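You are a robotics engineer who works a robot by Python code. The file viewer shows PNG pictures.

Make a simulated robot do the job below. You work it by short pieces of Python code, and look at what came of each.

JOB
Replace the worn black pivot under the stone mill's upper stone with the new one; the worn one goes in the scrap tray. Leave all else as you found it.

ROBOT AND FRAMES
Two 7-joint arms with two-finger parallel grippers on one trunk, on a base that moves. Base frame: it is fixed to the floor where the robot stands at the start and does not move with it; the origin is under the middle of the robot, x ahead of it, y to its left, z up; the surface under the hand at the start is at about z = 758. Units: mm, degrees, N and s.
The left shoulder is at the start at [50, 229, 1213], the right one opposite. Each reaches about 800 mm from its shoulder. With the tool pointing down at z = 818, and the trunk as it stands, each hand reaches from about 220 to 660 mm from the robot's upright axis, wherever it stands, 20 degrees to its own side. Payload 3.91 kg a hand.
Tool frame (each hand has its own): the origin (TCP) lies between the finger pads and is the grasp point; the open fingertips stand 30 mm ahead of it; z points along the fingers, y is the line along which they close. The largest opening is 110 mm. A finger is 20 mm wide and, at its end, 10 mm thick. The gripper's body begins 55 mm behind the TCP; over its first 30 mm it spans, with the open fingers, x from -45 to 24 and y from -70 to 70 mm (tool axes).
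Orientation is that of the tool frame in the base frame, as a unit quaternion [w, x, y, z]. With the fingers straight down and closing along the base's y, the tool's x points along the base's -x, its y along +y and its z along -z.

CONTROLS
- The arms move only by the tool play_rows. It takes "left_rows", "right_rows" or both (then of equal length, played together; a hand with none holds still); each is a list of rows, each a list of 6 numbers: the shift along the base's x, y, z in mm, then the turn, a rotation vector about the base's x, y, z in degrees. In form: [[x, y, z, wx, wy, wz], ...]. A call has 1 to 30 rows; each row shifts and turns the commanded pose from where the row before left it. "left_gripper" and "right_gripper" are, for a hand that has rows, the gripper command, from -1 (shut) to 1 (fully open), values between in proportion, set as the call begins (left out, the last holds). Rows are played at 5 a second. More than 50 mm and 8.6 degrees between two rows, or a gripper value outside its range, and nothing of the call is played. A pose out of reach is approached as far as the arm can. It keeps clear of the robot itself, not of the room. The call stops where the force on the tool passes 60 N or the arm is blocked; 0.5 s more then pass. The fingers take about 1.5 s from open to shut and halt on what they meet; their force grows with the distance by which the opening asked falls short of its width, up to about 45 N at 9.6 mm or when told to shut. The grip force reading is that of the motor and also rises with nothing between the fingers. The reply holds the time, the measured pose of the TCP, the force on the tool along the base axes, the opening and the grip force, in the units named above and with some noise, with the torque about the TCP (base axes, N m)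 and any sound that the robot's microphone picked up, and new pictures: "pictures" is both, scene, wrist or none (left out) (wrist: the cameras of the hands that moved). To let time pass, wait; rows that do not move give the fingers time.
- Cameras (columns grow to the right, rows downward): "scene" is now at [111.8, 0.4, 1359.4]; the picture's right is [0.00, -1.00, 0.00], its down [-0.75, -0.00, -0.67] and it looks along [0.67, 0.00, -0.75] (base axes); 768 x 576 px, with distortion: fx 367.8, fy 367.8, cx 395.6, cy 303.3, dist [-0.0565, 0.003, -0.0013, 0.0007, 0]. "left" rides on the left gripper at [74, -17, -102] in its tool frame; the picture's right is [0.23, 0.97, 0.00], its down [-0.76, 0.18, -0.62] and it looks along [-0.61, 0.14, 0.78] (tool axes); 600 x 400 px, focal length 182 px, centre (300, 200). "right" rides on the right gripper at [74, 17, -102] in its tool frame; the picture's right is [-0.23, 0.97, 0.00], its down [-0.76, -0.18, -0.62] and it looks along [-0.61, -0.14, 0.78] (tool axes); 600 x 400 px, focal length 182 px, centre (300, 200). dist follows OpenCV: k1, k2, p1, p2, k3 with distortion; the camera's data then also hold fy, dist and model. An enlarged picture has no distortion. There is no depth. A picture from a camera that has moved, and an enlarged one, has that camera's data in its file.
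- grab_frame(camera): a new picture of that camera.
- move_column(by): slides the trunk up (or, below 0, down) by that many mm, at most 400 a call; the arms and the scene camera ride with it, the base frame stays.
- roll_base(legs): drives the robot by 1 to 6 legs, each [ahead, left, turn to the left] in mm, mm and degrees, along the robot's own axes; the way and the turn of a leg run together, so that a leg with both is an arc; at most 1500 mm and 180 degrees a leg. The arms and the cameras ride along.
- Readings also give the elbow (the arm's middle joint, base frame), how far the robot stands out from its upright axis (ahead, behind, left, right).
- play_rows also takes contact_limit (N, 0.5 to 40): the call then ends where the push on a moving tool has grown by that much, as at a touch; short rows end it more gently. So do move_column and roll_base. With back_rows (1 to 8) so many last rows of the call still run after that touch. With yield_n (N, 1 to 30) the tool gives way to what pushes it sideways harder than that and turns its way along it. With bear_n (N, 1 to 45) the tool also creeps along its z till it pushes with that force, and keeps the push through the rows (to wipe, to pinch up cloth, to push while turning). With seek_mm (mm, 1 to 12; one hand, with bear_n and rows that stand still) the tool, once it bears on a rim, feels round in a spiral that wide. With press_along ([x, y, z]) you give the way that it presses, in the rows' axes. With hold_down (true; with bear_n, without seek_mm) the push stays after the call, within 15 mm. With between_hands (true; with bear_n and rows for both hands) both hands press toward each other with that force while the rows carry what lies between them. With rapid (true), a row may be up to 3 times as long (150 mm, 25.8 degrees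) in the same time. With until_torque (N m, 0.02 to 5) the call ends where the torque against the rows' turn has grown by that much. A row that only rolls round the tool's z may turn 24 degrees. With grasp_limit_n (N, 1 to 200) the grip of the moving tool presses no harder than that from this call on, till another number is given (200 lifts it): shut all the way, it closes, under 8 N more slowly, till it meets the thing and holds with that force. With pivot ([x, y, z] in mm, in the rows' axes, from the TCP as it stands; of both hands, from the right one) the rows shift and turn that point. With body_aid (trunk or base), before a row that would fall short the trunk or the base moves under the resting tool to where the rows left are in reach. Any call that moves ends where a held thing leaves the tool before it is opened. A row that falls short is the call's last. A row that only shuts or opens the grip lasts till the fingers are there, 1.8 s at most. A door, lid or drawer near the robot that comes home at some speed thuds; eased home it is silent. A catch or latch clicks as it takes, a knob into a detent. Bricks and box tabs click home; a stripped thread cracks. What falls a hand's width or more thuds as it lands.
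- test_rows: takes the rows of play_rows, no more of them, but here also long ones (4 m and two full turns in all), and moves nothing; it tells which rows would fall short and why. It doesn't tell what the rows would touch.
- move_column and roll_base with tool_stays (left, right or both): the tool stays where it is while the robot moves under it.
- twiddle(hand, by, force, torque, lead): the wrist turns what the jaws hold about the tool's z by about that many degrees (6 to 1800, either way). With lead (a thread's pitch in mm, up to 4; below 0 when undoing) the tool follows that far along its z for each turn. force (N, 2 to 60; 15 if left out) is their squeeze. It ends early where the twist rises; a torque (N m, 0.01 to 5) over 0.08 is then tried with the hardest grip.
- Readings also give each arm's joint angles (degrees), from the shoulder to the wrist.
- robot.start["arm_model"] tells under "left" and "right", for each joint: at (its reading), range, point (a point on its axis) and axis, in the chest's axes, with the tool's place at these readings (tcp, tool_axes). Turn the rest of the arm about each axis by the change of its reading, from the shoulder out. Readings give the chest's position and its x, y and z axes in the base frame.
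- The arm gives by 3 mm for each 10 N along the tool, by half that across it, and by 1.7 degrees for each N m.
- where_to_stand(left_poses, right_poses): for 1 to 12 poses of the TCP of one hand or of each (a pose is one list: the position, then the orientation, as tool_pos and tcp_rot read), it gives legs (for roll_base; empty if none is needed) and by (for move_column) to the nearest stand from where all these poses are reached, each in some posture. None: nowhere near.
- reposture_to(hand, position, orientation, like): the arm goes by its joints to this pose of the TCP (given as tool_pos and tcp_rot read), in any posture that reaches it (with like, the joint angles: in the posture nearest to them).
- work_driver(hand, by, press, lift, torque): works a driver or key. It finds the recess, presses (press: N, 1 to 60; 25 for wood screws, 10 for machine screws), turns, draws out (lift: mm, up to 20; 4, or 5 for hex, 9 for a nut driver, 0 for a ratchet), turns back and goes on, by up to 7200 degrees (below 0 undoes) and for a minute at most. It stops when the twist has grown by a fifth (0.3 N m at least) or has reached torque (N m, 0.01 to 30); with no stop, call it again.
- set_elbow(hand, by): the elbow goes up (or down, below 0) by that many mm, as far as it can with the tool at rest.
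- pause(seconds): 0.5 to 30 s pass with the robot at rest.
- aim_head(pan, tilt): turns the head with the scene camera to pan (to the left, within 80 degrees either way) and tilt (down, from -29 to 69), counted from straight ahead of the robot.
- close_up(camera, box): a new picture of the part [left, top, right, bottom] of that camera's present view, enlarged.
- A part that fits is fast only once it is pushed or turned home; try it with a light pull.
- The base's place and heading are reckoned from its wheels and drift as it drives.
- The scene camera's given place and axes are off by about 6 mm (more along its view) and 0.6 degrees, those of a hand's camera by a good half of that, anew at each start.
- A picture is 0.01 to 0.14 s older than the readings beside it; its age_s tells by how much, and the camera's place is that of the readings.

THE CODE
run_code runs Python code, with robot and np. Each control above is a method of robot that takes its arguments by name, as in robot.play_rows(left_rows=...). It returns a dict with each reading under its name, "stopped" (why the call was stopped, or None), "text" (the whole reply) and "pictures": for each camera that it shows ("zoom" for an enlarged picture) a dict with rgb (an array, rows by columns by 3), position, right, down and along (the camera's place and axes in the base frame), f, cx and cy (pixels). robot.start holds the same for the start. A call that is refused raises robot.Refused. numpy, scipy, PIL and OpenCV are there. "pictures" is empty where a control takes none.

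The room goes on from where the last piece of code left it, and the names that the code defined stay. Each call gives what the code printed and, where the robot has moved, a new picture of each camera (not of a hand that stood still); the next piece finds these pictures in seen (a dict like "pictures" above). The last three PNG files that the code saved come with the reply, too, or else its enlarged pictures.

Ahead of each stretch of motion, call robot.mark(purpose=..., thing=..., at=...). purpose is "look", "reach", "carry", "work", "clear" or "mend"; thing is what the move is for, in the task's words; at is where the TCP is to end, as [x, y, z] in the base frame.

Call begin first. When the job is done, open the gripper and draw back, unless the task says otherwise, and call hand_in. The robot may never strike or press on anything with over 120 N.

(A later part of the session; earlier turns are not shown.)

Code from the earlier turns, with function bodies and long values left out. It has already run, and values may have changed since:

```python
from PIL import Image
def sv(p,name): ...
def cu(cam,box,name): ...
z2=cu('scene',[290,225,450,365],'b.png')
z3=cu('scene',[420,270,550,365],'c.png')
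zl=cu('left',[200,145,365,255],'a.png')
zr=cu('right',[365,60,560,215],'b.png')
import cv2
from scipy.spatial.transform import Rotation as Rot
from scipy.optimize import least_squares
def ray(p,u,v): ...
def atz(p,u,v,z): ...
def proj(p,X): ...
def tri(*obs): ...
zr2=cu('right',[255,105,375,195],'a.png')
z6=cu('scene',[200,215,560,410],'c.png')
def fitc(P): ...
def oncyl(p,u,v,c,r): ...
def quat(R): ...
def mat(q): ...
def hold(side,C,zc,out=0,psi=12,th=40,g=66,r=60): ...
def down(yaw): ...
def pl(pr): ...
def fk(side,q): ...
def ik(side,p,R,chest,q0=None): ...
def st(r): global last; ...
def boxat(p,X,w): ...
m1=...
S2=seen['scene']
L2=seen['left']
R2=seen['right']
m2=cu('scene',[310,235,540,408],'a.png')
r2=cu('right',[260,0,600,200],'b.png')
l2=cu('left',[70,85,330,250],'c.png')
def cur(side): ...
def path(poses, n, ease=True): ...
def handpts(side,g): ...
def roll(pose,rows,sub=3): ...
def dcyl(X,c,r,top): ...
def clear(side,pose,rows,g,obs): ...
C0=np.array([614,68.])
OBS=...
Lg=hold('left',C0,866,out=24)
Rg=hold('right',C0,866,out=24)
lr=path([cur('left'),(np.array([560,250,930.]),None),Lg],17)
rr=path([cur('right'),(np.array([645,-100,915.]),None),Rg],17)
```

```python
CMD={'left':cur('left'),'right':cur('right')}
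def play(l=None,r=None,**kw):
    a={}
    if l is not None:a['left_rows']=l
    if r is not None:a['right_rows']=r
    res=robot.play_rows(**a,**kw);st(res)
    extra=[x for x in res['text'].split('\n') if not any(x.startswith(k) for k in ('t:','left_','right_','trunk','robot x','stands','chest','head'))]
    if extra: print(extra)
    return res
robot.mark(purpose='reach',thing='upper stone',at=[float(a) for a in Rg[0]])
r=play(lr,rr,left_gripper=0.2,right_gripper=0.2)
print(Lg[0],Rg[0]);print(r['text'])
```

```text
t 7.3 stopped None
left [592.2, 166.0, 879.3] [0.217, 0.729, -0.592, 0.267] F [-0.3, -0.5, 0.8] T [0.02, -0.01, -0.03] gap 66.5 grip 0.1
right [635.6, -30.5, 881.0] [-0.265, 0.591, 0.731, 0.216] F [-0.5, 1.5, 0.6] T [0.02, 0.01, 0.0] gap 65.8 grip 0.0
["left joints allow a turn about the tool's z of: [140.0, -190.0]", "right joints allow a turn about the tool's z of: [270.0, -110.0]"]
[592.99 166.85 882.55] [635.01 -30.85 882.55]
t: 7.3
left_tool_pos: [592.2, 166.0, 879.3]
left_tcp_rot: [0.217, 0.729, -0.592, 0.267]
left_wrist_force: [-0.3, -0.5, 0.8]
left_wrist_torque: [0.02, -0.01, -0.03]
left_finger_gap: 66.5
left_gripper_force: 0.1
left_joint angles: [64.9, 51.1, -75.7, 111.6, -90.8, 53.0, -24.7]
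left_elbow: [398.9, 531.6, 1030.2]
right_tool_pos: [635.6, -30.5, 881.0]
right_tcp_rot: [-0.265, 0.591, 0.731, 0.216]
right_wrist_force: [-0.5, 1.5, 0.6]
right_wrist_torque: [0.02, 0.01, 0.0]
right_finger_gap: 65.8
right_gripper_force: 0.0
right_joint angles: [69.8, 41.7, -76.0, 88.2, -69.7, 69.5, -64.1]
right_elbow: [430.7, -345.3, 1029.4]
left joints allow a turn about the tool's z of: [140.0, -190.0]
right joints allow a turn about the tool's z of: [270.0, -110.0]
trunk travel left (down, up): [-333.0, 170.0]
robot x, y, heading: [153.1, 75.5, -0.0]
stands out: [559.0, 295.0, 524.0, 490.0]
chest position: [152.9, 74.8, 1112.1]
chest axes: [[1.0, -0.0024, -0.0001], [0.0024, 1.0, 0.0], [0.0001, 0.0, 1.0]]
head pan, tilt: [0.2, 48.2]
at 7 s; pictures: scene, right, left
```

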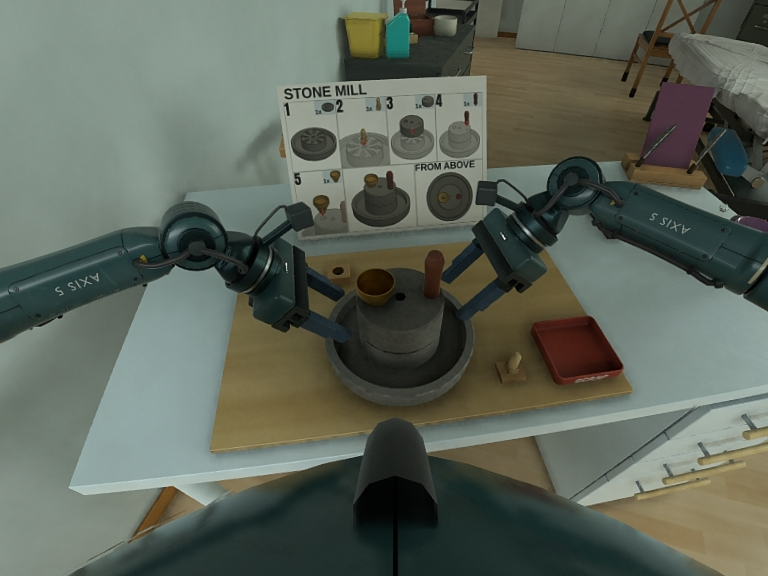

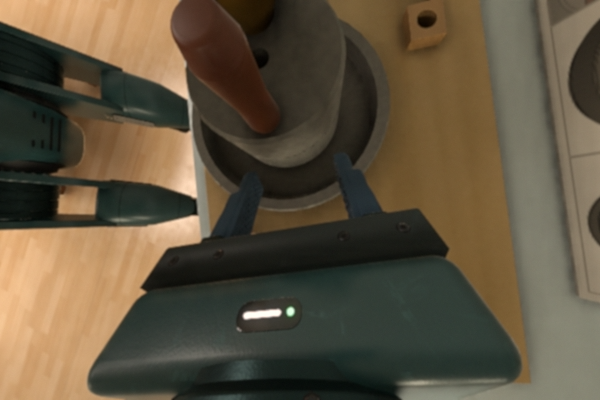

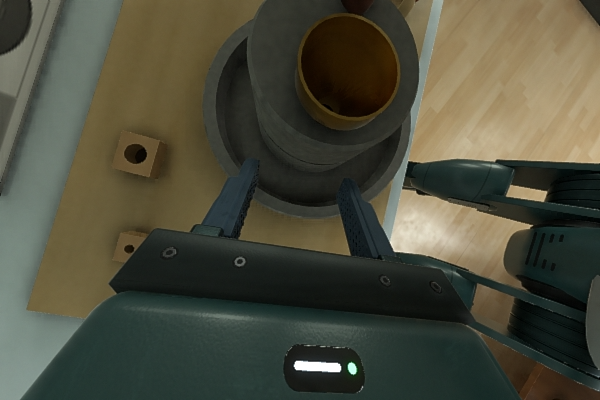

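```python
S3=seen['scene'];L3=seen['left'];R3=seen['right']
m3=cu('scene',[290,225,520,398],'a.png')
r3=cu('right',[140,0,470,220],'b.png')
l3=cu('left',[100,0,430,220],'c.png')
```

```text
at 7 s; pictures: a.png, b.png, c.png
```

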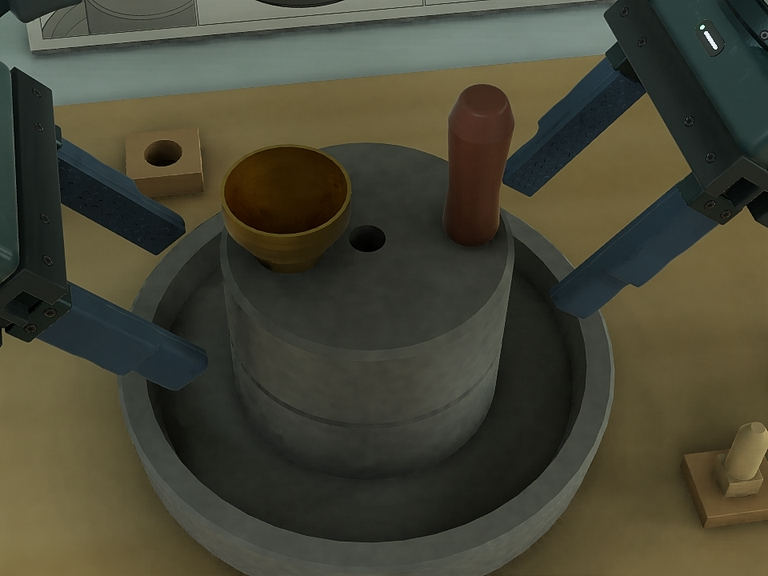

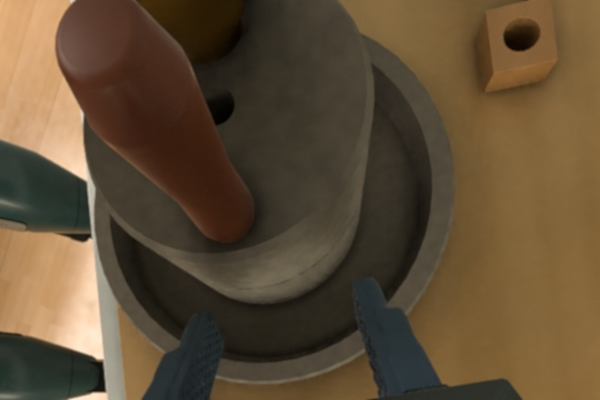

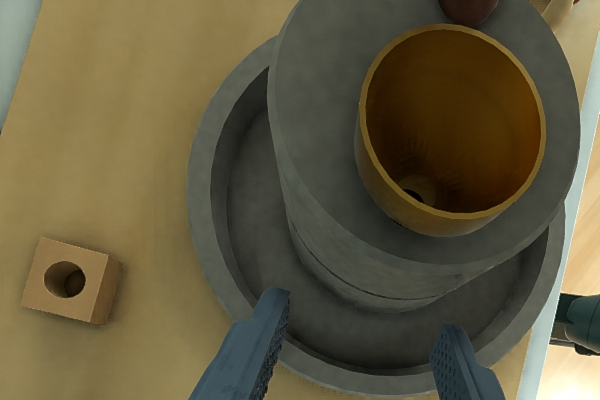

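```python
PIC=dict(z2=(z2,'scene',0),z3=(z3,'scene',0),z6=(z6,'scene',0),zl=(zl,'left',0),zr=(zr,'right',0),zr2=(zr2,'right',0),
 m1=(m1,'scene',1),m2=(m2,'scene',1),m3=(m3,'scene',1),S2=(S2,'scene',1),r2=(r2,'right',1),r3=(r3,'right',1),R2=(R2,'right',1),l2=(l2,'left',1),l3=(l3,'left',1),L2=(L2,'left',1),L3=(L3,'left',1))
PTS=dict(
 b1=[('m2',96,117),('r2',403,279),('l2',449.5,344),('m1',159,111),('m3',163,153),('r3',521.5,34.5),('l3',65,280),('z2',176,135),('zl',307.5,346.5)],
 hole=[('m2',300,201),('r2',448,113),('m1',381.5,245),('m3',367.5,238),('z2',342.5,200),('zl',175.5,294.5),('zr',305.5,256.5)],
 ht=[('m2',416,62),('r2',490,186),('m1',502,115),('m3',486,100),('r3',88,35),('z2',434,68),('zr',303,342)],
 tip=[('m2',690.5,391),('r2',58,83),('l2',39,101),('m3',757,427),('z3',169.5,284),('zr2',464,148)],
 b2=[('r2',547,219.5),('l2',539.5,337.5),('zl',411,340),('L3',128.5,249.5)],
 hc=[('m2',641,480),('r2',78,42),('l2',110,62),('m3',707,516)],
 FL=[('S2',209,447),('L2',374,103),('z6',41,445),('zl',583,71)],
 FR=[('z3',716,460),('zr2',51,124),('R2',151,59),('S2',633,390)])
CIR=dict(top=[('m3',367,350),('m3',300,335),('m3',440,329),('m3',507,245),('m3',228,250),('r3',366,80),('r3',345,165),('r3',290,228),('r3',220,253),('r3',160,243),('l3',275,80),('l3',295,160),('l3',350,230),('l3',440,264),('l3',510,248)],
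 dish=[('m3',367,542),('m3',584,370),('m3',147,385),('m3',250,512),('m3',490,506),('r3',431,180),('r3',410,275),('r3',280,361),('r3',110,230),('r3',135,300),('l3',210,190),('l3',230,112),('l3',240,290),('l3',390,375),('l3',530,295)])
CI={'scene':0,'left':1,'right':2}
def corr(p,cam,X=None,ep=1):
    X=CAL if X is None else X
    c=X[6*CI[cam]:6*CI[cam]+6];B=np.c_[p['right'],p['down'],p['along']]
    pos=np.array(p['position'])+B@c[:3];B=B@Rot.from_rotvec(c[3:],degrees=True).as_matrix()
    if ep==0:
        Rz=Rot.from_euler('z',X[20],degrees=True).as_matrix();pos=Rz@pos+np.r_[X[18:20],0];B=Rz@B
    q=dict(p);q.update(position=pos,right=B[:,0],down=B[:,1],along=B[:,2]);return q
KNOWN=[]
def bundle():
    global CAL,SOL
    names=list(PTS);cn=list(CIR)
    ini={'top':(58,880),'dish':(104,807),'low':(58,828)}
    x0=np.r_[np.zeros(21),np.concatenate([tri(*[(PIC[n][0],u,v) for n,u,v in PTS[k]])[0] for k in names]),614,68,np.concatenate([ini[k] for k in cn])]
    def f(x,show=False):
        Q={n:corr(p,c,x,e) for n,(p,c,e) in PIC.items()}
        res=[x[:21]/np.array([4,4,6,.45,.45,.45]+[2.5,2.5,3.5,.3,.3,.3]*2+[2,2,.2])]
        for i,k in enumerate(names):
            for n,u,v in PTS[k]:
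                e=(proj(Q[n],x[21+3*i:24+3*i])[0]-(u,v));s=np.hypot(1,Q[n]['f']*0.001);res.append(e/s)
                if show and np.abs(e/s).max()>2:print(k,n,e)
        for n,u,v,X,s in KNOWN:
            e=proj(Q[n],X)[0]-(u,v);res.append(e/s)
            if show: print('known',n,e)
        o=21+3*len(names)
        for j,k in enumerate(cn):
            rr_,z=x[o+2+2*j:o+4+2*j]
            e=np.array([np.linalg.norm(atz(Q[n],u,v,z)[:2]-x[o:o+2])-rr_ for n,u,v in CIR[k]]);res.append(e/1.0)
            if show:print(k,'r,z',rr_,z,'rms',e.std())
        if show:
            print('centre',x[o:o+2])
            for i,k in enumerate(names):print(k,x[21+3*i:24+3*i])
        return np.concatenate(res)
    s=least_squares(f,x0,loss='soft_l1');f(s.x,True);CAL=s.x[:21];SOL=s;print(CAL[:18].reshape(3,6),CAL[18:])
    print('sd',np.sqrt(np.diag(np.linalg.inv(s.jac.T@s.jac)))[21+3*len(names):])
bundle()
```

```text
ht zr [ 2.94 -0.67]
FL S2 [0.79 3.08]
top r,z 58.90578332066625 887.4490440552714 rms 0.6141057167903257
dish r,z 101.87237722517682 814.8002500734837 rms 0.6658627301994643
centre [606.76  67.3 ]
b1 [766.95 182.61 784.38]
hole [606.05  66.95 887.48]
ht [611.9   23.16 959.13]
tip [ 555.47 -102.52  821.91]
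b2 [732.42 279.07 784.2 ]
hc [537.16 -86.75 777.54]
FL [433.01 324.83 765.23]
FR [ 523.71 -288.58  766.21]
[[ 3.16  1.41 -5.97 -0.05 -0.07 -0.04]
 [-2.68 -4.46  2.15  0.12  0.27 -0.41]
 [ 5.1   1.21 -6.42 -0.22  0.13 -0.44]] [-0.11 -0.2  -0.01]
sd [0.75 0.62 0.5  1.95 0.58 1.78]
at 7 s; pictures: none, as the robot has not moved
```

```python
def draw(p,items,name,scale=1,crop=None):
    im=np.array(p['rgb']).astype(np.uint8).copy()
    im=np.clip(255*(im/255.)**0.65,0,255).astype(np.uint8)
    if scale!=1: im=cv2.resize(im,None,fx=scale,fy=scale,interpolation=cv2.INTER_CUBIC)
    for q,X,col in items:
        uv=(proj(q,X)+0.5)*scale-0.5
        cv2.polylines(im,[(uv*16).round().astype(np.int32)],False,col,1,cv2.LINE_AA,4)
    if crop: im=im[crop[1]*scale:crop[3]*scale,crop[0]*scale:crop[2]*scale]
    Image.fromarray(im).save(name)
def fingers(side):
    p,R=cur(side);g=last[side+'_finger_gap']
    return [np.array([(10,s*g/2,-30),(10,s*g/2,30),(-10,s*g/2,30),(-10,s*g/2,-30)])@R.T+p for s in (1,-1)]
def both(p,cam,Xs): return [(p,X,(255,0,0)) for X in Xs]+[(corr(p,cam),X,(0,255,0)) for X in Xs]
draw(m3,both(m3,'scene',fingers('left')+fingers('right')),'a.png',2,(60,120,700,420))
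r3f=robot.close_up(camera='right',box=[210,130,390,250])['pictures']['zoom']
l3f=robot.close_up(camera='left',box=[210,130,390,250])['pictures']['zoom']
draw(r3f,both(r3f,'right',fingers('right')),'b.png',2)
draw(l3f,both(l3f,'left',fingers('left')),'c.png',2)
```

```text
at 7 s; pictures: a.png, b.png, c.png
```

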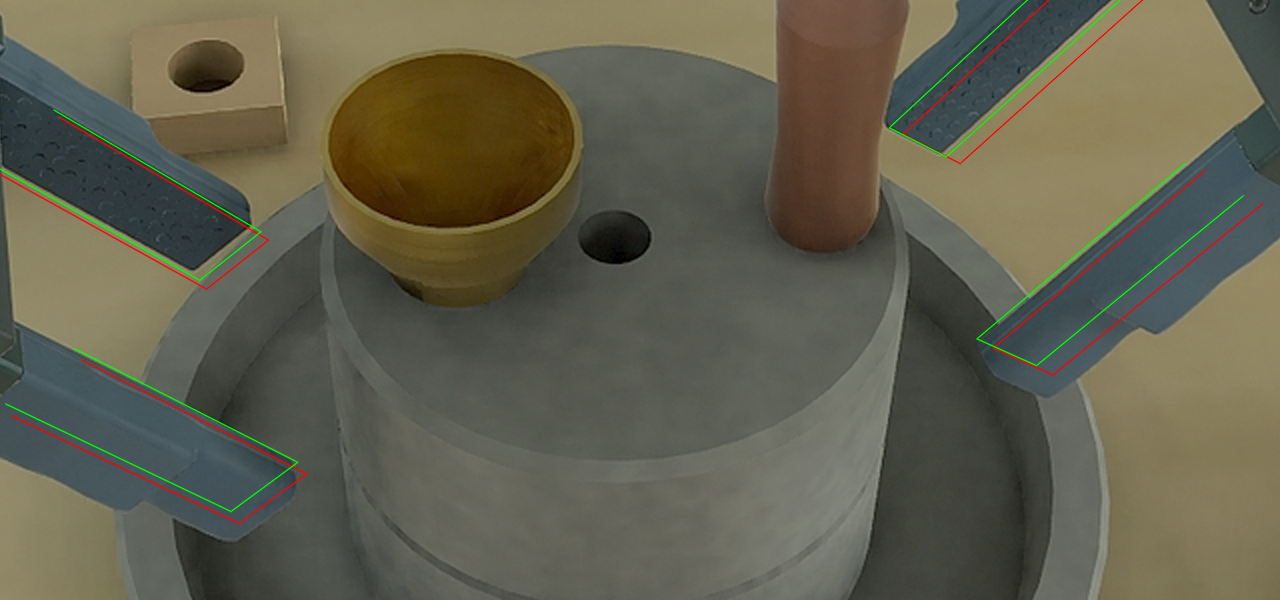

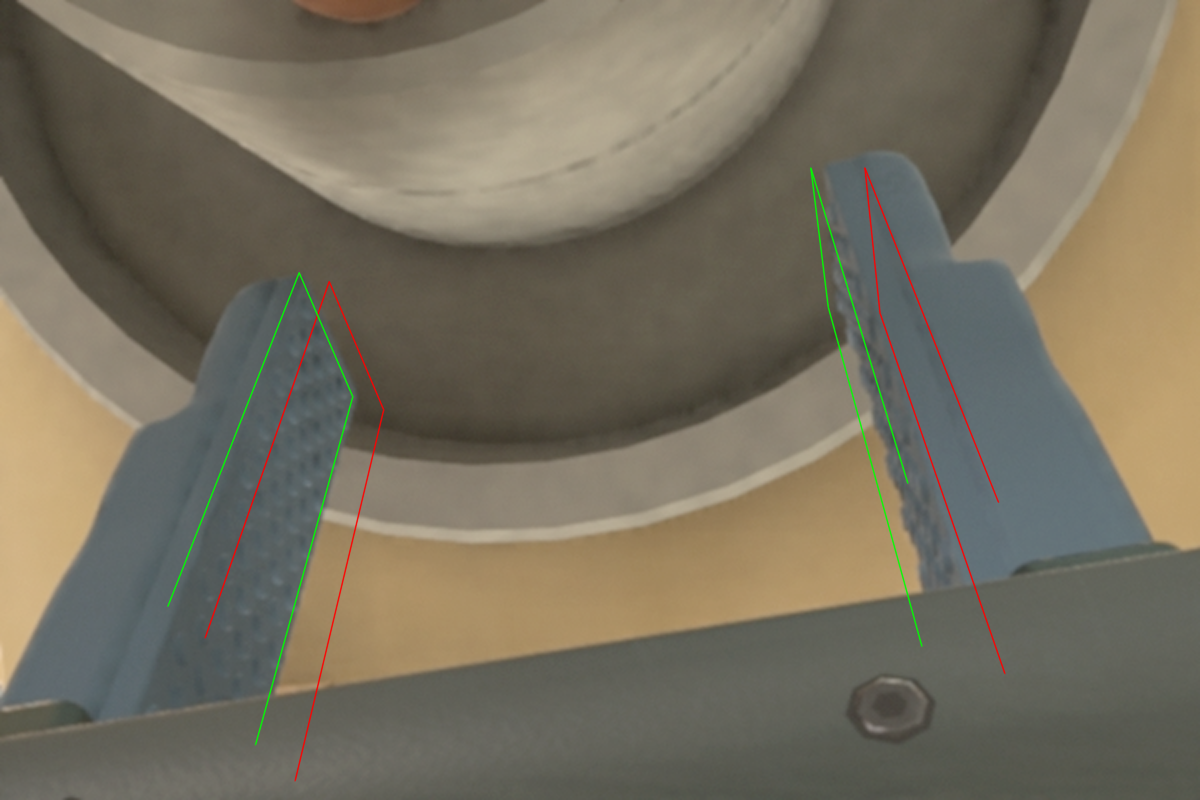

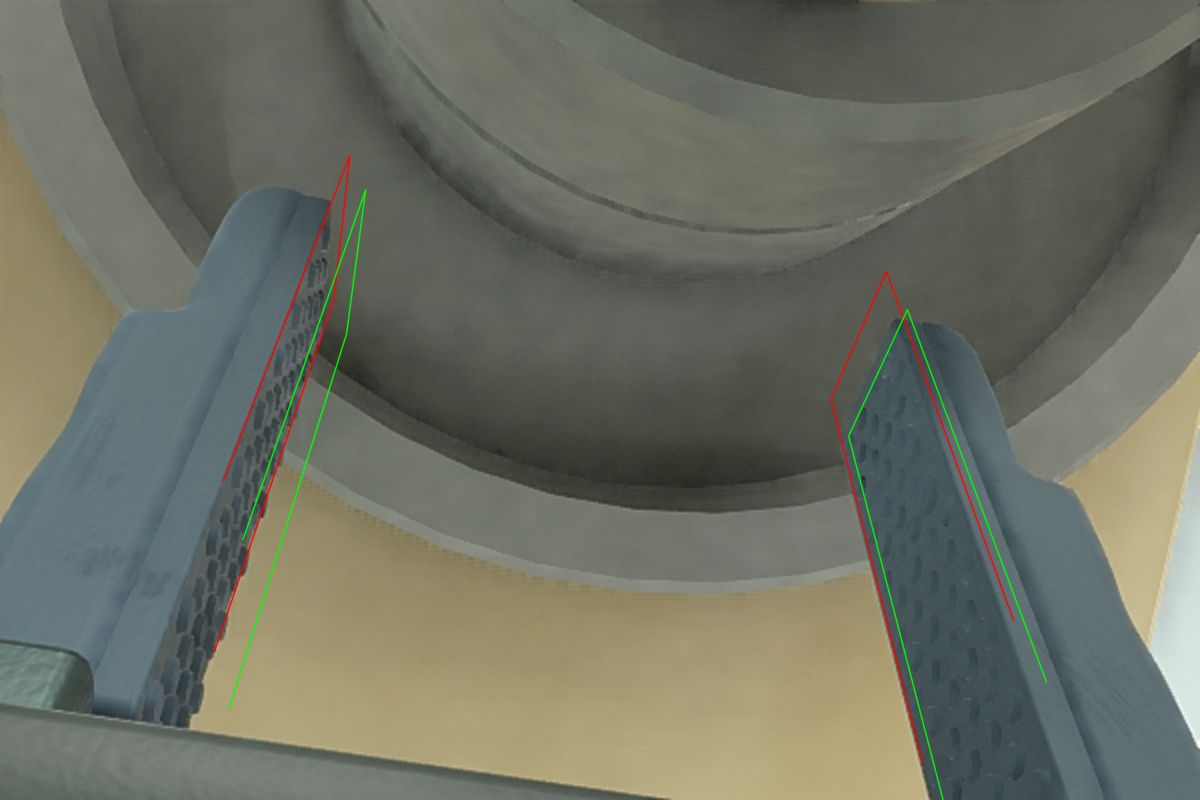

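```python
PIC['r3f']=(r3f,'right',1);PIC['l3f']=(l3f,'left',1)
def ft(side,x,s):
    p,R=cur(side);g=last[side+'_finger_gap'];return p+R@np.array([x*9.7,s*g/2,29.3])
KNOWN[:]=[('r3f',148,138.5,ft('right',1,-1),2),('r3f',177.5,200,ft('right',-1,-1),3),('r3f',412,83,ft('right',1,1),2),
('l3f',166,100,ft('left',1,-1),2),('l3f',448,160,ft('left',1,1),2),('l3f',421,220,ft('left',-1,1),3),
('m3',185,231.5,ft('left',1,-1),1.5),('m3',156,255,ft('left',-1,-1),1.5),('m3',504,182,ft('right',1,1),1.5),('m3',530.5,196.5,ft('right',-1,1),1.5)]
bundle()
o=21+3*len(PTS);C0=SOL.x[o:o+2].copy()
q=corr(m3,'scene')
for v in (361,424,477): print(oncyl(q,367,v,C0,60.5))
a,b=atz(q,220,250,883),atz(q,514,250,883);print(np.linalg.norm(a-b))
```

```text
ht zr [ 2.7 -0.5]
FL S2 [0.65 2.78]
known r3f [ 1.02 -2.09]
known r3f [-2.41 -2.68]
known r3f [-3.9   1.59]
known l3f [ 7.72 -0.71]
known l3f [0.25 0.4 ]
known l3f [-1.33  2.03]
known m3 [0.93 1.69]
known m3 [0.27 1.72]
known m3 [ 0.13 -0.38]
known m3 [ 1.36 -0.61]
top r,z 58.59500890890578 887.0989571284565 rms 0.6206478527361788
dish r,z 101.43838556744055 814.3318038917582 rms 0.6398443028659119
centre [606.16  66.38]
b1 [765.78 181.98 784.25]
hole [606.02  66.03 886.67]
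ht [611.79  22.03 958.64]
tip [ 556.25 -103.59  821.  ]
b2 [731.41 278.54 783.35]
hc [537.91 -87.91 776.54]
FL [433.08 323.95 762.81]
FR [ 525.34 -289.66  765.32]
[[ 5.7   2.14 -4.87 -0.04 -0.23 -0.22]
 [-0.25 -5.31  3.42  0.14 -0.03 -0.65]
 [ 4.46  1.24 -5.15 -0.25  0.27 -0.64]] [ 0.2 -0.8 -0. ]
sd [0.43 0.38 0.42 1.27 0.4  1.14]
[545.66  65.98 881.11]
[545.67  65.62 837.5 ]
[545.67  65.26 795.88]
123.79097357452991
at 7 s; pictures: none, as the robot has not moved
```

```python
TH=28;PARK=np.array([506,269.])
OBS=dict(stone=(C0,61,887),dish=(C0,115,815),handle=((611.8,22),13,960),funnel=((600,99),28,925),newp=((556,-103.6),10,822))
OB2=dict(low=(C0,61,837),dish=(C0,115,815),piv=(C0,8,880))
Z6=[[0.]*6]
for s in ('left','right'):
    print(s,clear(s,hold(s,C0,869,0,th=TH,r=61),Z6,66,OBS),clear(s,hold(s,PARK,798,0,th=TH,r=61),Z6,66,OB2))
Lg=hold('left',C0,868,3,th=TH,r=61);Rg=hold('right',C0,868,3,th=TH,r=61)
lr=path([cur('left'),Lg],5);rr=path([cur('right'),Rg],5)
d=PARK-C0
more=[[0,0,60,0,0,0],[d[0],d[1],0,0,0,0],[0,0,-135,0,0,0]]
t=robot.test_rows(left_rows=lr+more,right_rows=rr+more)['text'];print(t)
if t.startswith('every'):
    robot.mark(purpose='reach',thing='upper stone',at=[float(a) for a in Rg[0]])
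    r=play(lr,rr);print(Lg[0],Rg[0])
    m4=cu('scene',[290,195,520,368],'a.png')
```

```text
left {'stone': -0.0, 'dish': 44.6, 'handle': 76.6, 'funnel': 9.0, 'newp': 206.3} {'low': 209.3, 'dish': 155.5, 'piv': 241.5}
right {'stone': -0.0, 'dish': 44.6, 'handle': 17.0, 'funnel': 62.4, 'newp': 91.2} {'low': 21.1, 'dish': 16.6, 'piv': 43.3}
every row is in reach
t 8.8 stopped None
left [590.1, 143.1, 890.5] [0.148, 0.756, -0.609, 0.188] F [0.2, -0.1, -0.4] T [0.02, 0.04, 0.02] gap 66.5 grip 0.1
right [622.5, -9.5, 889.4] [-0.19, 0.611, 0.753, 0.152] F [0.3, -0.6, 0.5] T [0.03, -0.04, 0.05] gap 65.8 grip 0.0
["left joints allow a turn about the tool's z of: [160.0, -180.0]", "right joints allow a turn about the tool's z of: [250.0, -120.0]"]
[590.11 141.91 889.79] [622.22  -9.15 889.79]
at 9 s; pictures: scene, right, left, a.png
```

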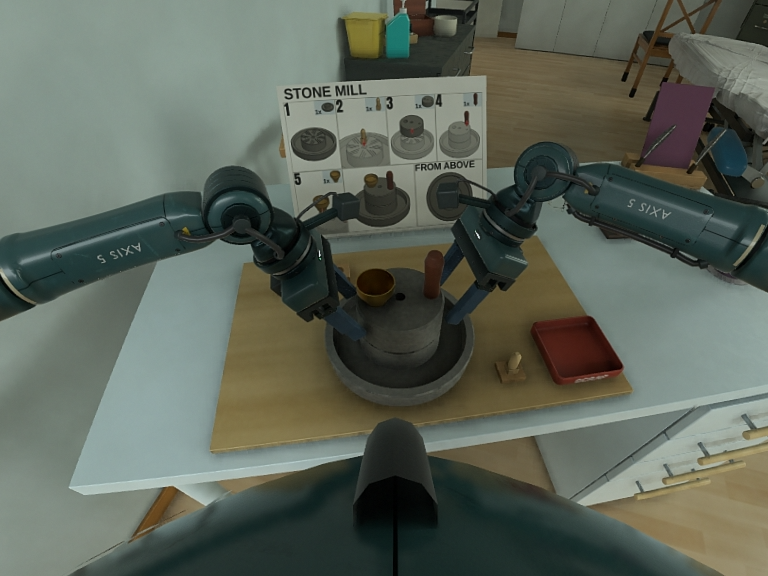

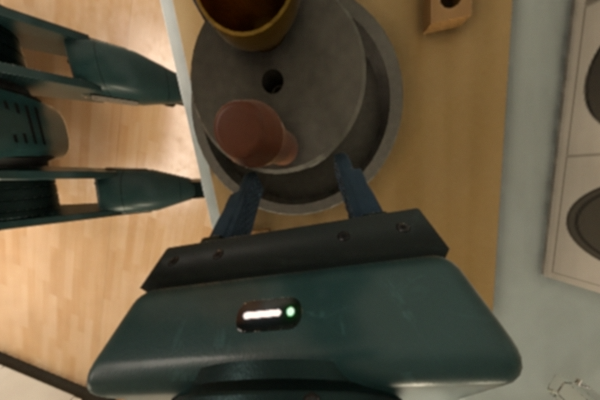

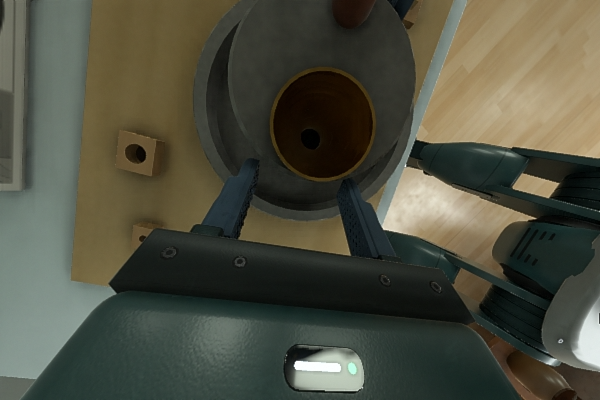

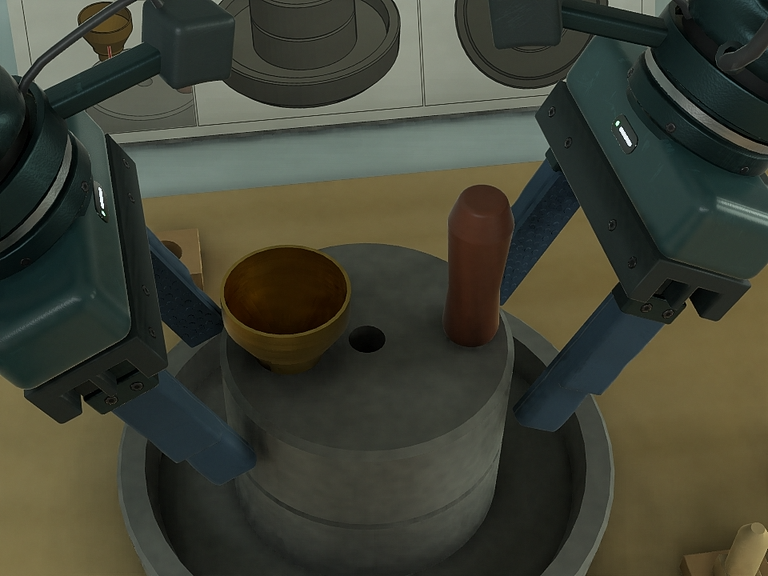

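```python
R4=seen['right'];L4=seen['left']
r4=robot.close_up(camera='right',box=[150,0,420,180])['pictures']['zoom']
def mid():
    a,b=cur('left')[0],cur('right')[0];m=(a+b)/2;m[2]-=25;return [float(x) for x in m-b]
PRE={s:cur(s) for s in ('left','right')}
robot.mark(purpose='reach',thing='upper stone',at=[621,-4,890])
r=play(Z6*8,Z6*8,between_hands=True,bear_n=28,pivot=mid())
m5=cu('scene',[290,195,520,368],'a.png')
```

```text
t 10.5 stopped None
left [592.7, 140.0, 890.9] [0.14, 0.759, -0.612, 0.173] F [-9.6, 25.4, 2.5] T [0.52, 0.24, -0.27] gap 68.4 grip 7.1
right [621.9, -5.4, 890.4] [-0.18, 0.615, 0.755, 0.141] F [3.1, -25.5, 1.3] T [-0.6, -0.01, 0.24] gap 67.2 grip 6.1
["left joints allow a turn about the tool's z of: [160.0, -180.0]", "right joints allow a turn about the tool's z of: [220.0, -120.0]"]
at 11 s; pictures: scene, right, left, a.png
```

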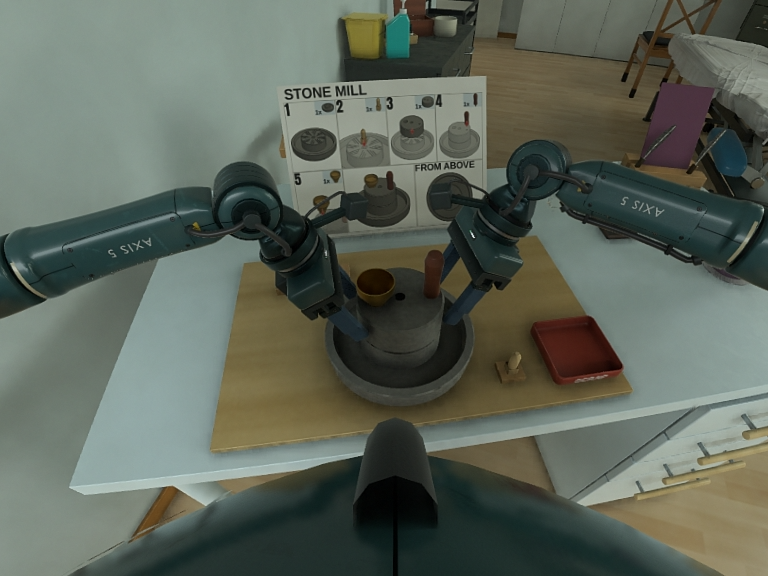

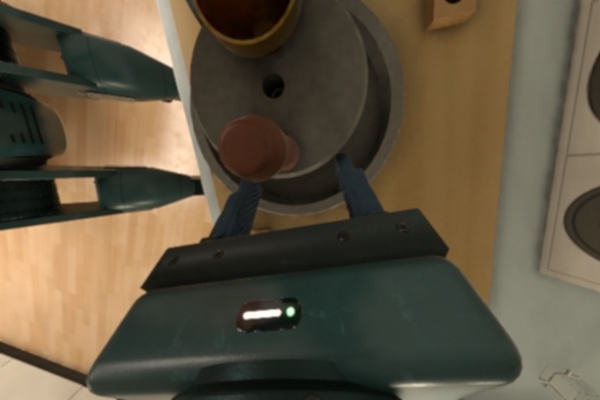

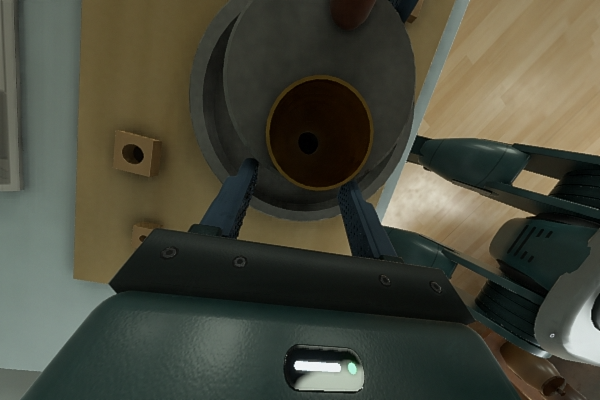

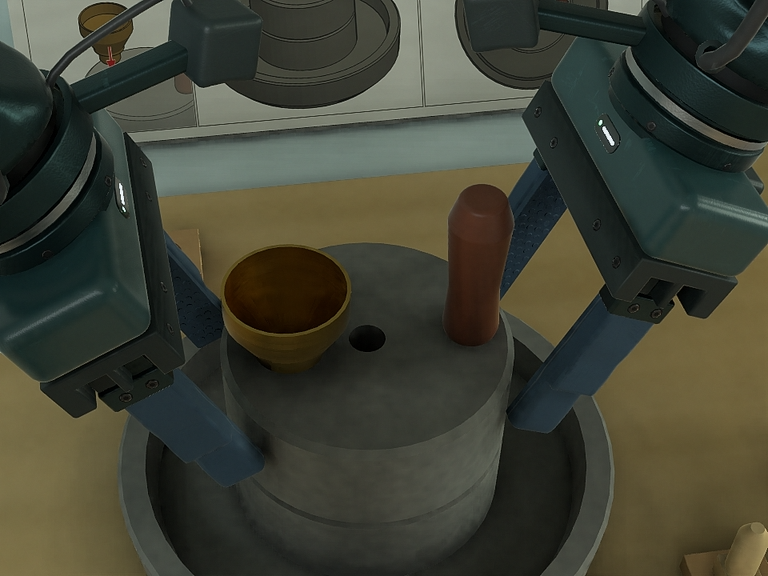

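```python
SQ={s:cur(s) for s in ('left','right')}
r5=robot.close_up(camera='right',box=[150,0,420,180])['pictures']['zoom']
R5=seen['right'];L5=seen['left']
up=[[0,0,z,0,0,0] for z in (2,3,4,5,6,7,8,8,8,7,5)];up[0][0]=-0.5
robot.mark(purpose='carry',thing='upper stone',at=[621,-5,952])
r=play(up,up,between_hands=True,bear_n=28,pivot=mid())
m6=cu('scene',[290,195,520,368],'a.png')
```

```text
t 13.2 stopped None
left [597.9, 103.7, 953.3] [0.151, 0.756, -0.609, 0.187] F [-0.5, 0.2, -0.5] T [0.0, -0.01, 0.0] gap 66.9 grip 0.1
right [613.6, 29.6, 953.4] [-0.19, 0.612, 0.753, 0.152] F [0.3, 0.0, -0.4] T [0.0, -0.01, 0.01] gap 65.7 grip 0.0
["left joints allow a turn about the tool's z of: [160.0, -180.0]", "right joints allow a turn about the tool's z of: [220.0, -130.0]"]
at 13 s; pictures: scene, right, left, a.png
```

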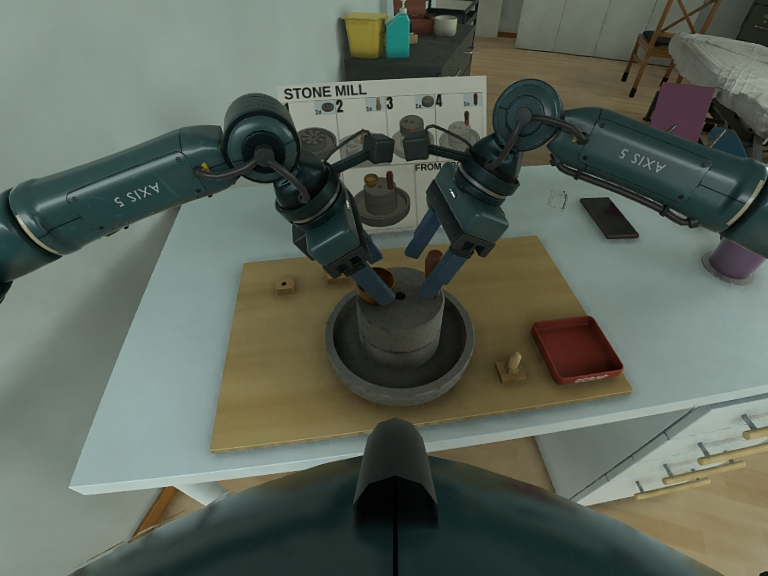

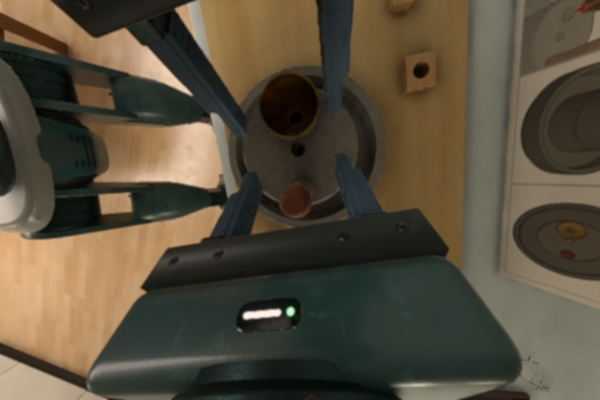

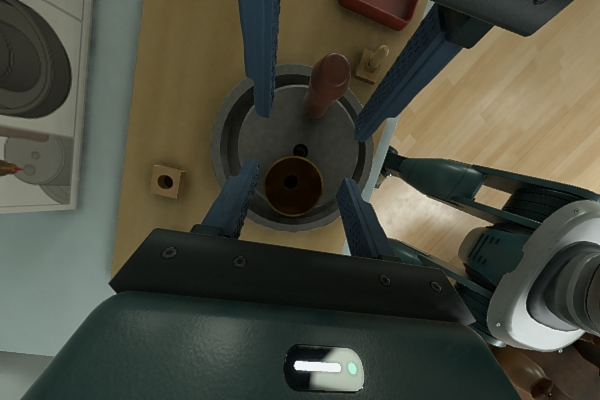

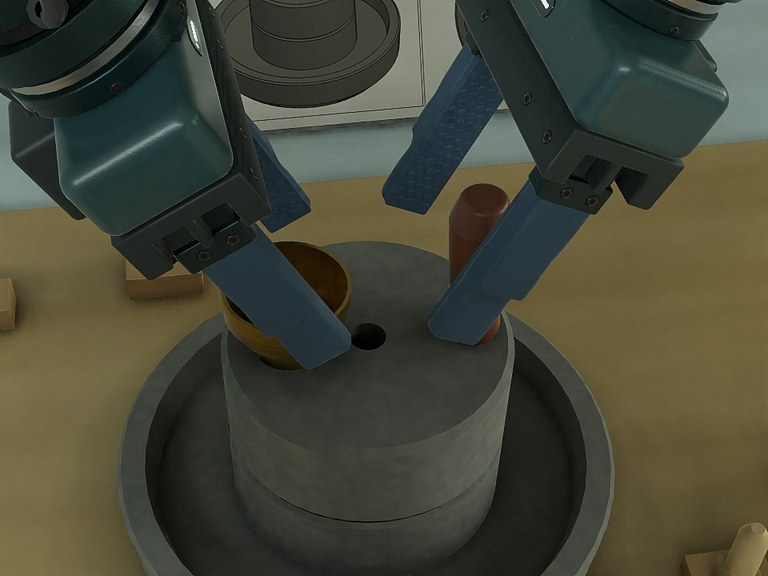

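```python
print(r['text'])
S6=seen['scene'];R6=seen['right'];L6=seen['left']
def shift(a,b,box):
    A=cv2.cvtColor(np.array(a['rgb']).astype(np.uint8),cv2.COLOR_RGB2GRAY).astype(np.float32);B=cv2.cvtColor(np.array(b['rgb']).astype(np.uint8),cv2.COLOR_RGB2GRAY).astype(np.float32)
    x0,y0,x1,y1=box;m=12
    c=cv2.matchTemplate(B[y0-m:y1+m,x0-m:x1+m],A[y0:y1,x0:x1],cv2.TM_CCOEFF_NORMED);j,i=np.unravel_index(c.argmax(),c.shape)
    f=lambda l,c0,r_:0.5*(l-r_)/(l-2*c0+r_)
    if 0<i<2*m and 0<j<2*m: return np.array([i-m+f(*c[j,i-1:i+2]),j-m+f(*c[j-1:j+2,i]),c.max()])
    return np.array([i-m,j-m,c.max()])
for n,b in dict(hole=(355,320,395,360),dishR=(540,450,625,560),dishL=(110,470,200,560),pivot=(690,520,750,560)).items(): print(n,shift(m4,m5,b),shift(m4,m6,b))
r6=cu('right',[180,55,435,225],'a.png');l6=cu('left',[145,45,430,235],'b.png')
s6=cu('scene',[350,290,450,365],'c.png')
```

```text
t: 13.2
left_tool_pos: [597.9, 103.7, 953.3]
left_tcp_rot: [0.151, 0.756, -0.609, 0.187]
left_wrist_force: [-0.5, 0.2, -0.5]
left_wrist_torque: [0.0, -0.01, 0.0]
left_finger_gap: 66.9
left_gripper_force: 0.1
left_joint angles: [79.6, 34.8, -75.6, 107.4, -92.6, 72.8, -6.7]
left_elbow: [464.6, 463.6, 1070.2]
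right_tool_pos: [613.6, 29.6, 953.4]
right_tcp_rot: [-0.19, 0.612, 0.753, 0.152]
right_wrist_force: [0.3, 0.0, -0.4]
right_wrist_torque: [0.0, -0.01, 0.01]
right_finger_gap: 65.7
right_gripper_force: 0.0
right_joint angles: [82.4, 33.1, -78.3, 95.1, -77.0, 76.8, -41.8]
right_elbow: [469.9, -308.5, 1082.0]
left joints allow a turn about the tool's z of: [160.0, -180.0]
right joints allow a turn about the tool's z of: [220.0, -130.0]
trunk travel left (down, up): [-333.0, 170.0]
robot x, y, heading: [153.1, 75.5, -0.0]
stands out: [531.0, 295.0, 454.0, 448.0]
chest position: [151.7, 74.8, 1111.5]
chest axes: [[1.0, -0.0024, 0.0], [0.0024, 1.0, 0.0], [0.0, 0.0, 1.0]]
head pan, tilt: [0.2, 48.2]
hole [ 0.1  -0.78  0.99] [ 0.71 -2.77  0.97]
dishR [-0.08 -0.34  1.  ] [0.1  0.26 1.  ]
dishL [ 0.18 -1.35  1.  ] [-0.11 -0.57  1.  ]
pivot [-0.2  -0.29  0.98] [0.18 0.12 0.99]
at 13 s; pictures: a.png, b.png, c.png
```

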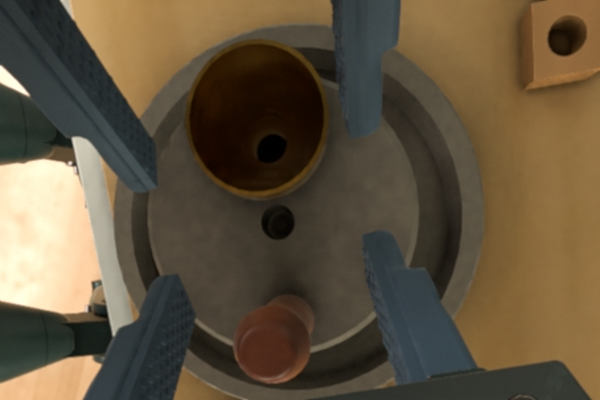

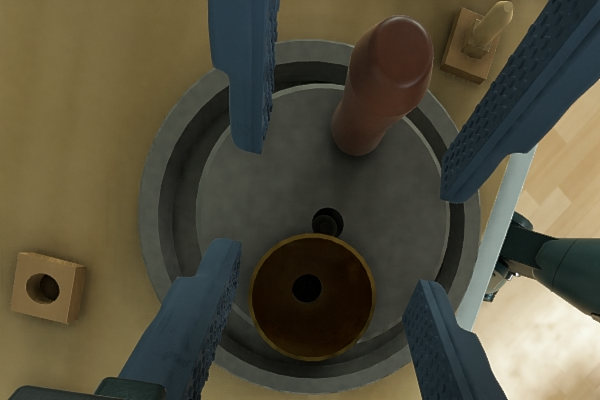

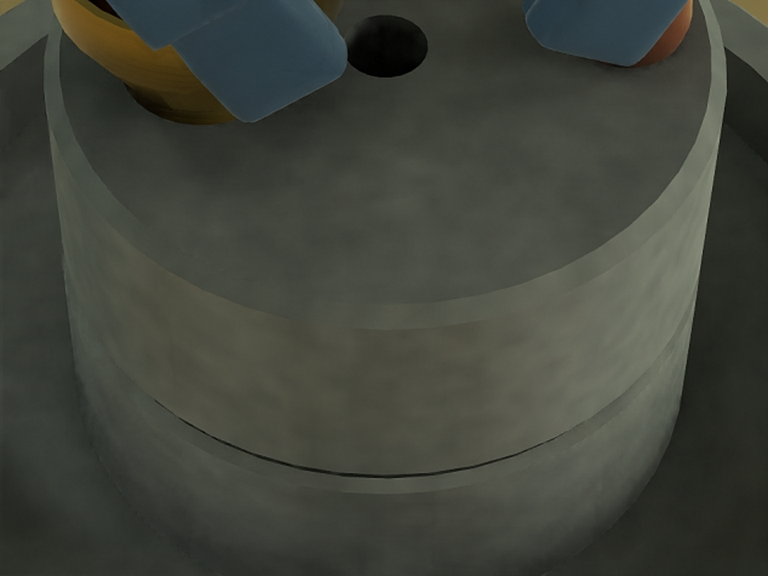

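```python
PIC.update(r6=(r6,'right',1),l6=(l6,'left',1),m6=(m6,'scene',1),s6=(s6,'scene',1))
PTS['b1']+=[('r6',566.5,35.5),('l6',42,289)]
PTS['hole2']=[('r6',278,222.5),('l6',328,222.5),('s6',386,46)]
PTS['ht2']=[('r6',268,353),('l6',405,43),('m6',485,200)]
KNOWN+=[('m6',384,203,ft('right',1,1),1.5),('m6',422,214,ft('right',-1,1),1.5),('m6',311,211,ft('left',1,-1),1.5),('m6',271,233,ft('left',-1,-1),1.5)]
bundle()
o=21+3*len(PTS);C0=SOL.x[o:o+2].copy();i=list(PTS).index('hole2');C1=SOL.x[21+3*i:23+3*i].copy()
q=corr(s6,'scene');print(np.linalg.norm(atz(q,44,60,884.5)-atz(q,728,60,884.5)))
TH=42;RS=61.5
def H(s,C,z,out,th=TH): return hold(s,C,z,out,th=th,g=110,r=RS)
def app(s): return path([cur(s),H(s,C1,940,25),H(s,C1,875,35),H(s,C1,868,5)],13)
lr,rr=app('left'),app('right')
OBS['stone']=(C1,RS,887)
for s,rows in (('left',lr),('right',rr)):
    print(s,clear(s,cur(s),rows,110,OBS),clear(s,cur(s),rows[:6],66,OBS),clear(s,H(s,PARK,798,-3),Z6,110,OB2))
print(robot.test_rows(left_rows=lr+more,right_rows=rr+more)['text'])
```

```text
ht zr [ 2.93 -0.36]
FL S2 [0.82 2.79]
known r3f [ 2.49 -1.99]
known r3f [-1.02 -2.55]
known r3f [-2.52  1.39]
known l3f [ 9.17 -0.26]
known l3f [1.3 0.6]
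known l3f [-0.31  2.13]
known m3 [0.52 2.47]
known m3 [-0.03  2.5 ]
known m3 [-0.66 -0.18]
known m3 [ 0.61 -0.5 ]
known m6 [ 1.7  -0.91]
known m6 [ 3.11 -0.65]
known m6 [-0.5   0.45]
known m6 [-0.73  0.83]
top r,z 58.62173788587992 887.425931223051 rms 0.6376440414426091
dish r,z 101.47102900099804 814.576180298085 rms 0.588373111649175
centre [606.19  66.33]
b1 [766.25 181.93 784.27]
hole [605.97  65.77 887.01]
ht [611.71  21.56 959.07]
tip [ 556.05 -103.76  820.96]
b2 [731.41 278.36 783.8 ]
hc [537.63 -87.96 776.61]
FL [432.84 323.67 764.19]
FR [ 524.84 -289.7   765.28]
hole2 [608.07  65.33 886.01]
ht2 [613.76  20.56 957.25]
[[ 6.54  1.51 -5.49 -0.09 -0.29 -0.12]
 [-0.65 -5.42  3.25  0.12  0.   -0.61]
 [ 4.03  1.54 -5.18 -0.15  0.29 -0.58]] [ 0.3  -0.81 -0.  ]
sd [0.42 0.37 0.45 1.28 0.4  1.09]
124.48678872311727
left {'stone': 2.4, 'dish': 39.6, 'handle': 67.1, 'funnel': 22.9, 'newp': 183.7} {'stone': 15.6, 'dish': 81.3, 'handle': 55.2, 'funnel': 4.1, 'newp': 199.8} {'low': 182.5, 'dish': 128.5, 'piv': 235.5}
right {'stone': 2.4, 'dish': 39.6, 'handle': 22.9, 'funnel': 45.9, 'newp': 74.2} {'stone': 15.0, 'dish': 81.3, 'handle': 15.2, 'funnel': 31.8, 'newp': 115.1} {'low': 13.6, 'dish': 9.4, 'piv': 31.7}
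every row is in reach
at 13 s; pictures: scene
```

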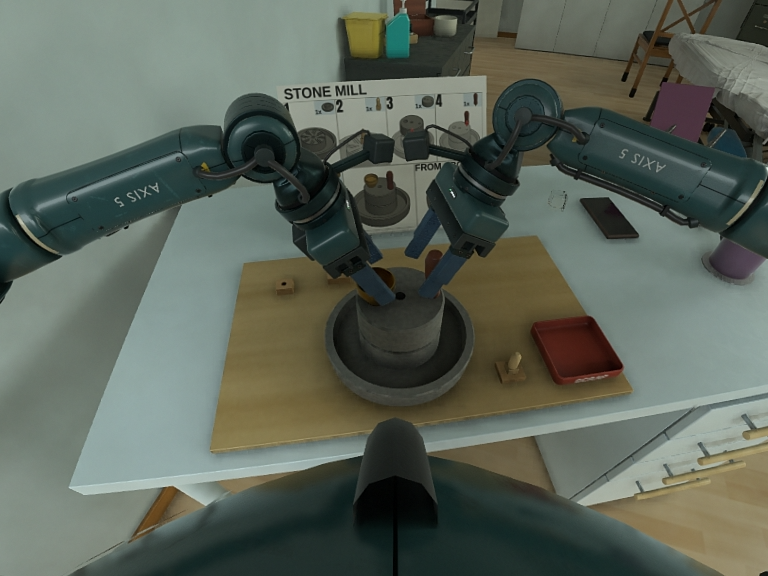

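```python
RS=62;C1=np.array([607.6,66.0])
lr,rr=app('left'),app('right')
robot.mark(purpose='mend',thing='upper stone',at=[float(a) for a in H('right',C1,868,5)[0]])
r=play(lr,rr,left_gripper=1,right_gripper=1)
print(H('left',C1,868,5)[0],H('right',C1,868,5)[0])
m7=cu('scene',[290,195,520,368],'a.png')
r7=cu('right',[150,30,450,230],'b.png');l7=cu('left',[150,30,450,230],'c.png')
```

```text
t 16.3 stopped None
left [595.6, 126.3, 882.3] [0.226, 0.726, -0.587, 0.278] F [0.7, 0.3, 0.5] T [-0.01, 0.01, -0.05] gap 109.8 grip 0.0
right [618.6, 7.1, 883.7] [-0.276, 0.588, 0.726, 0.227] F [-1.2, -0.1, 0.3] T [0.01, 0.02, -0.01] gap 110.1 grip 0.0
["left joints allow a turn about the tool's z of: [150.0, -190.0]", "right joints allow a turn about the tool's z of: [270.0, -110.0]"]
[594.89 125.79 883.6 ] [620.31   6.21 883.6 ]
at 16 s; pictures: scene, right, left, a.png, b.png, c.png
```

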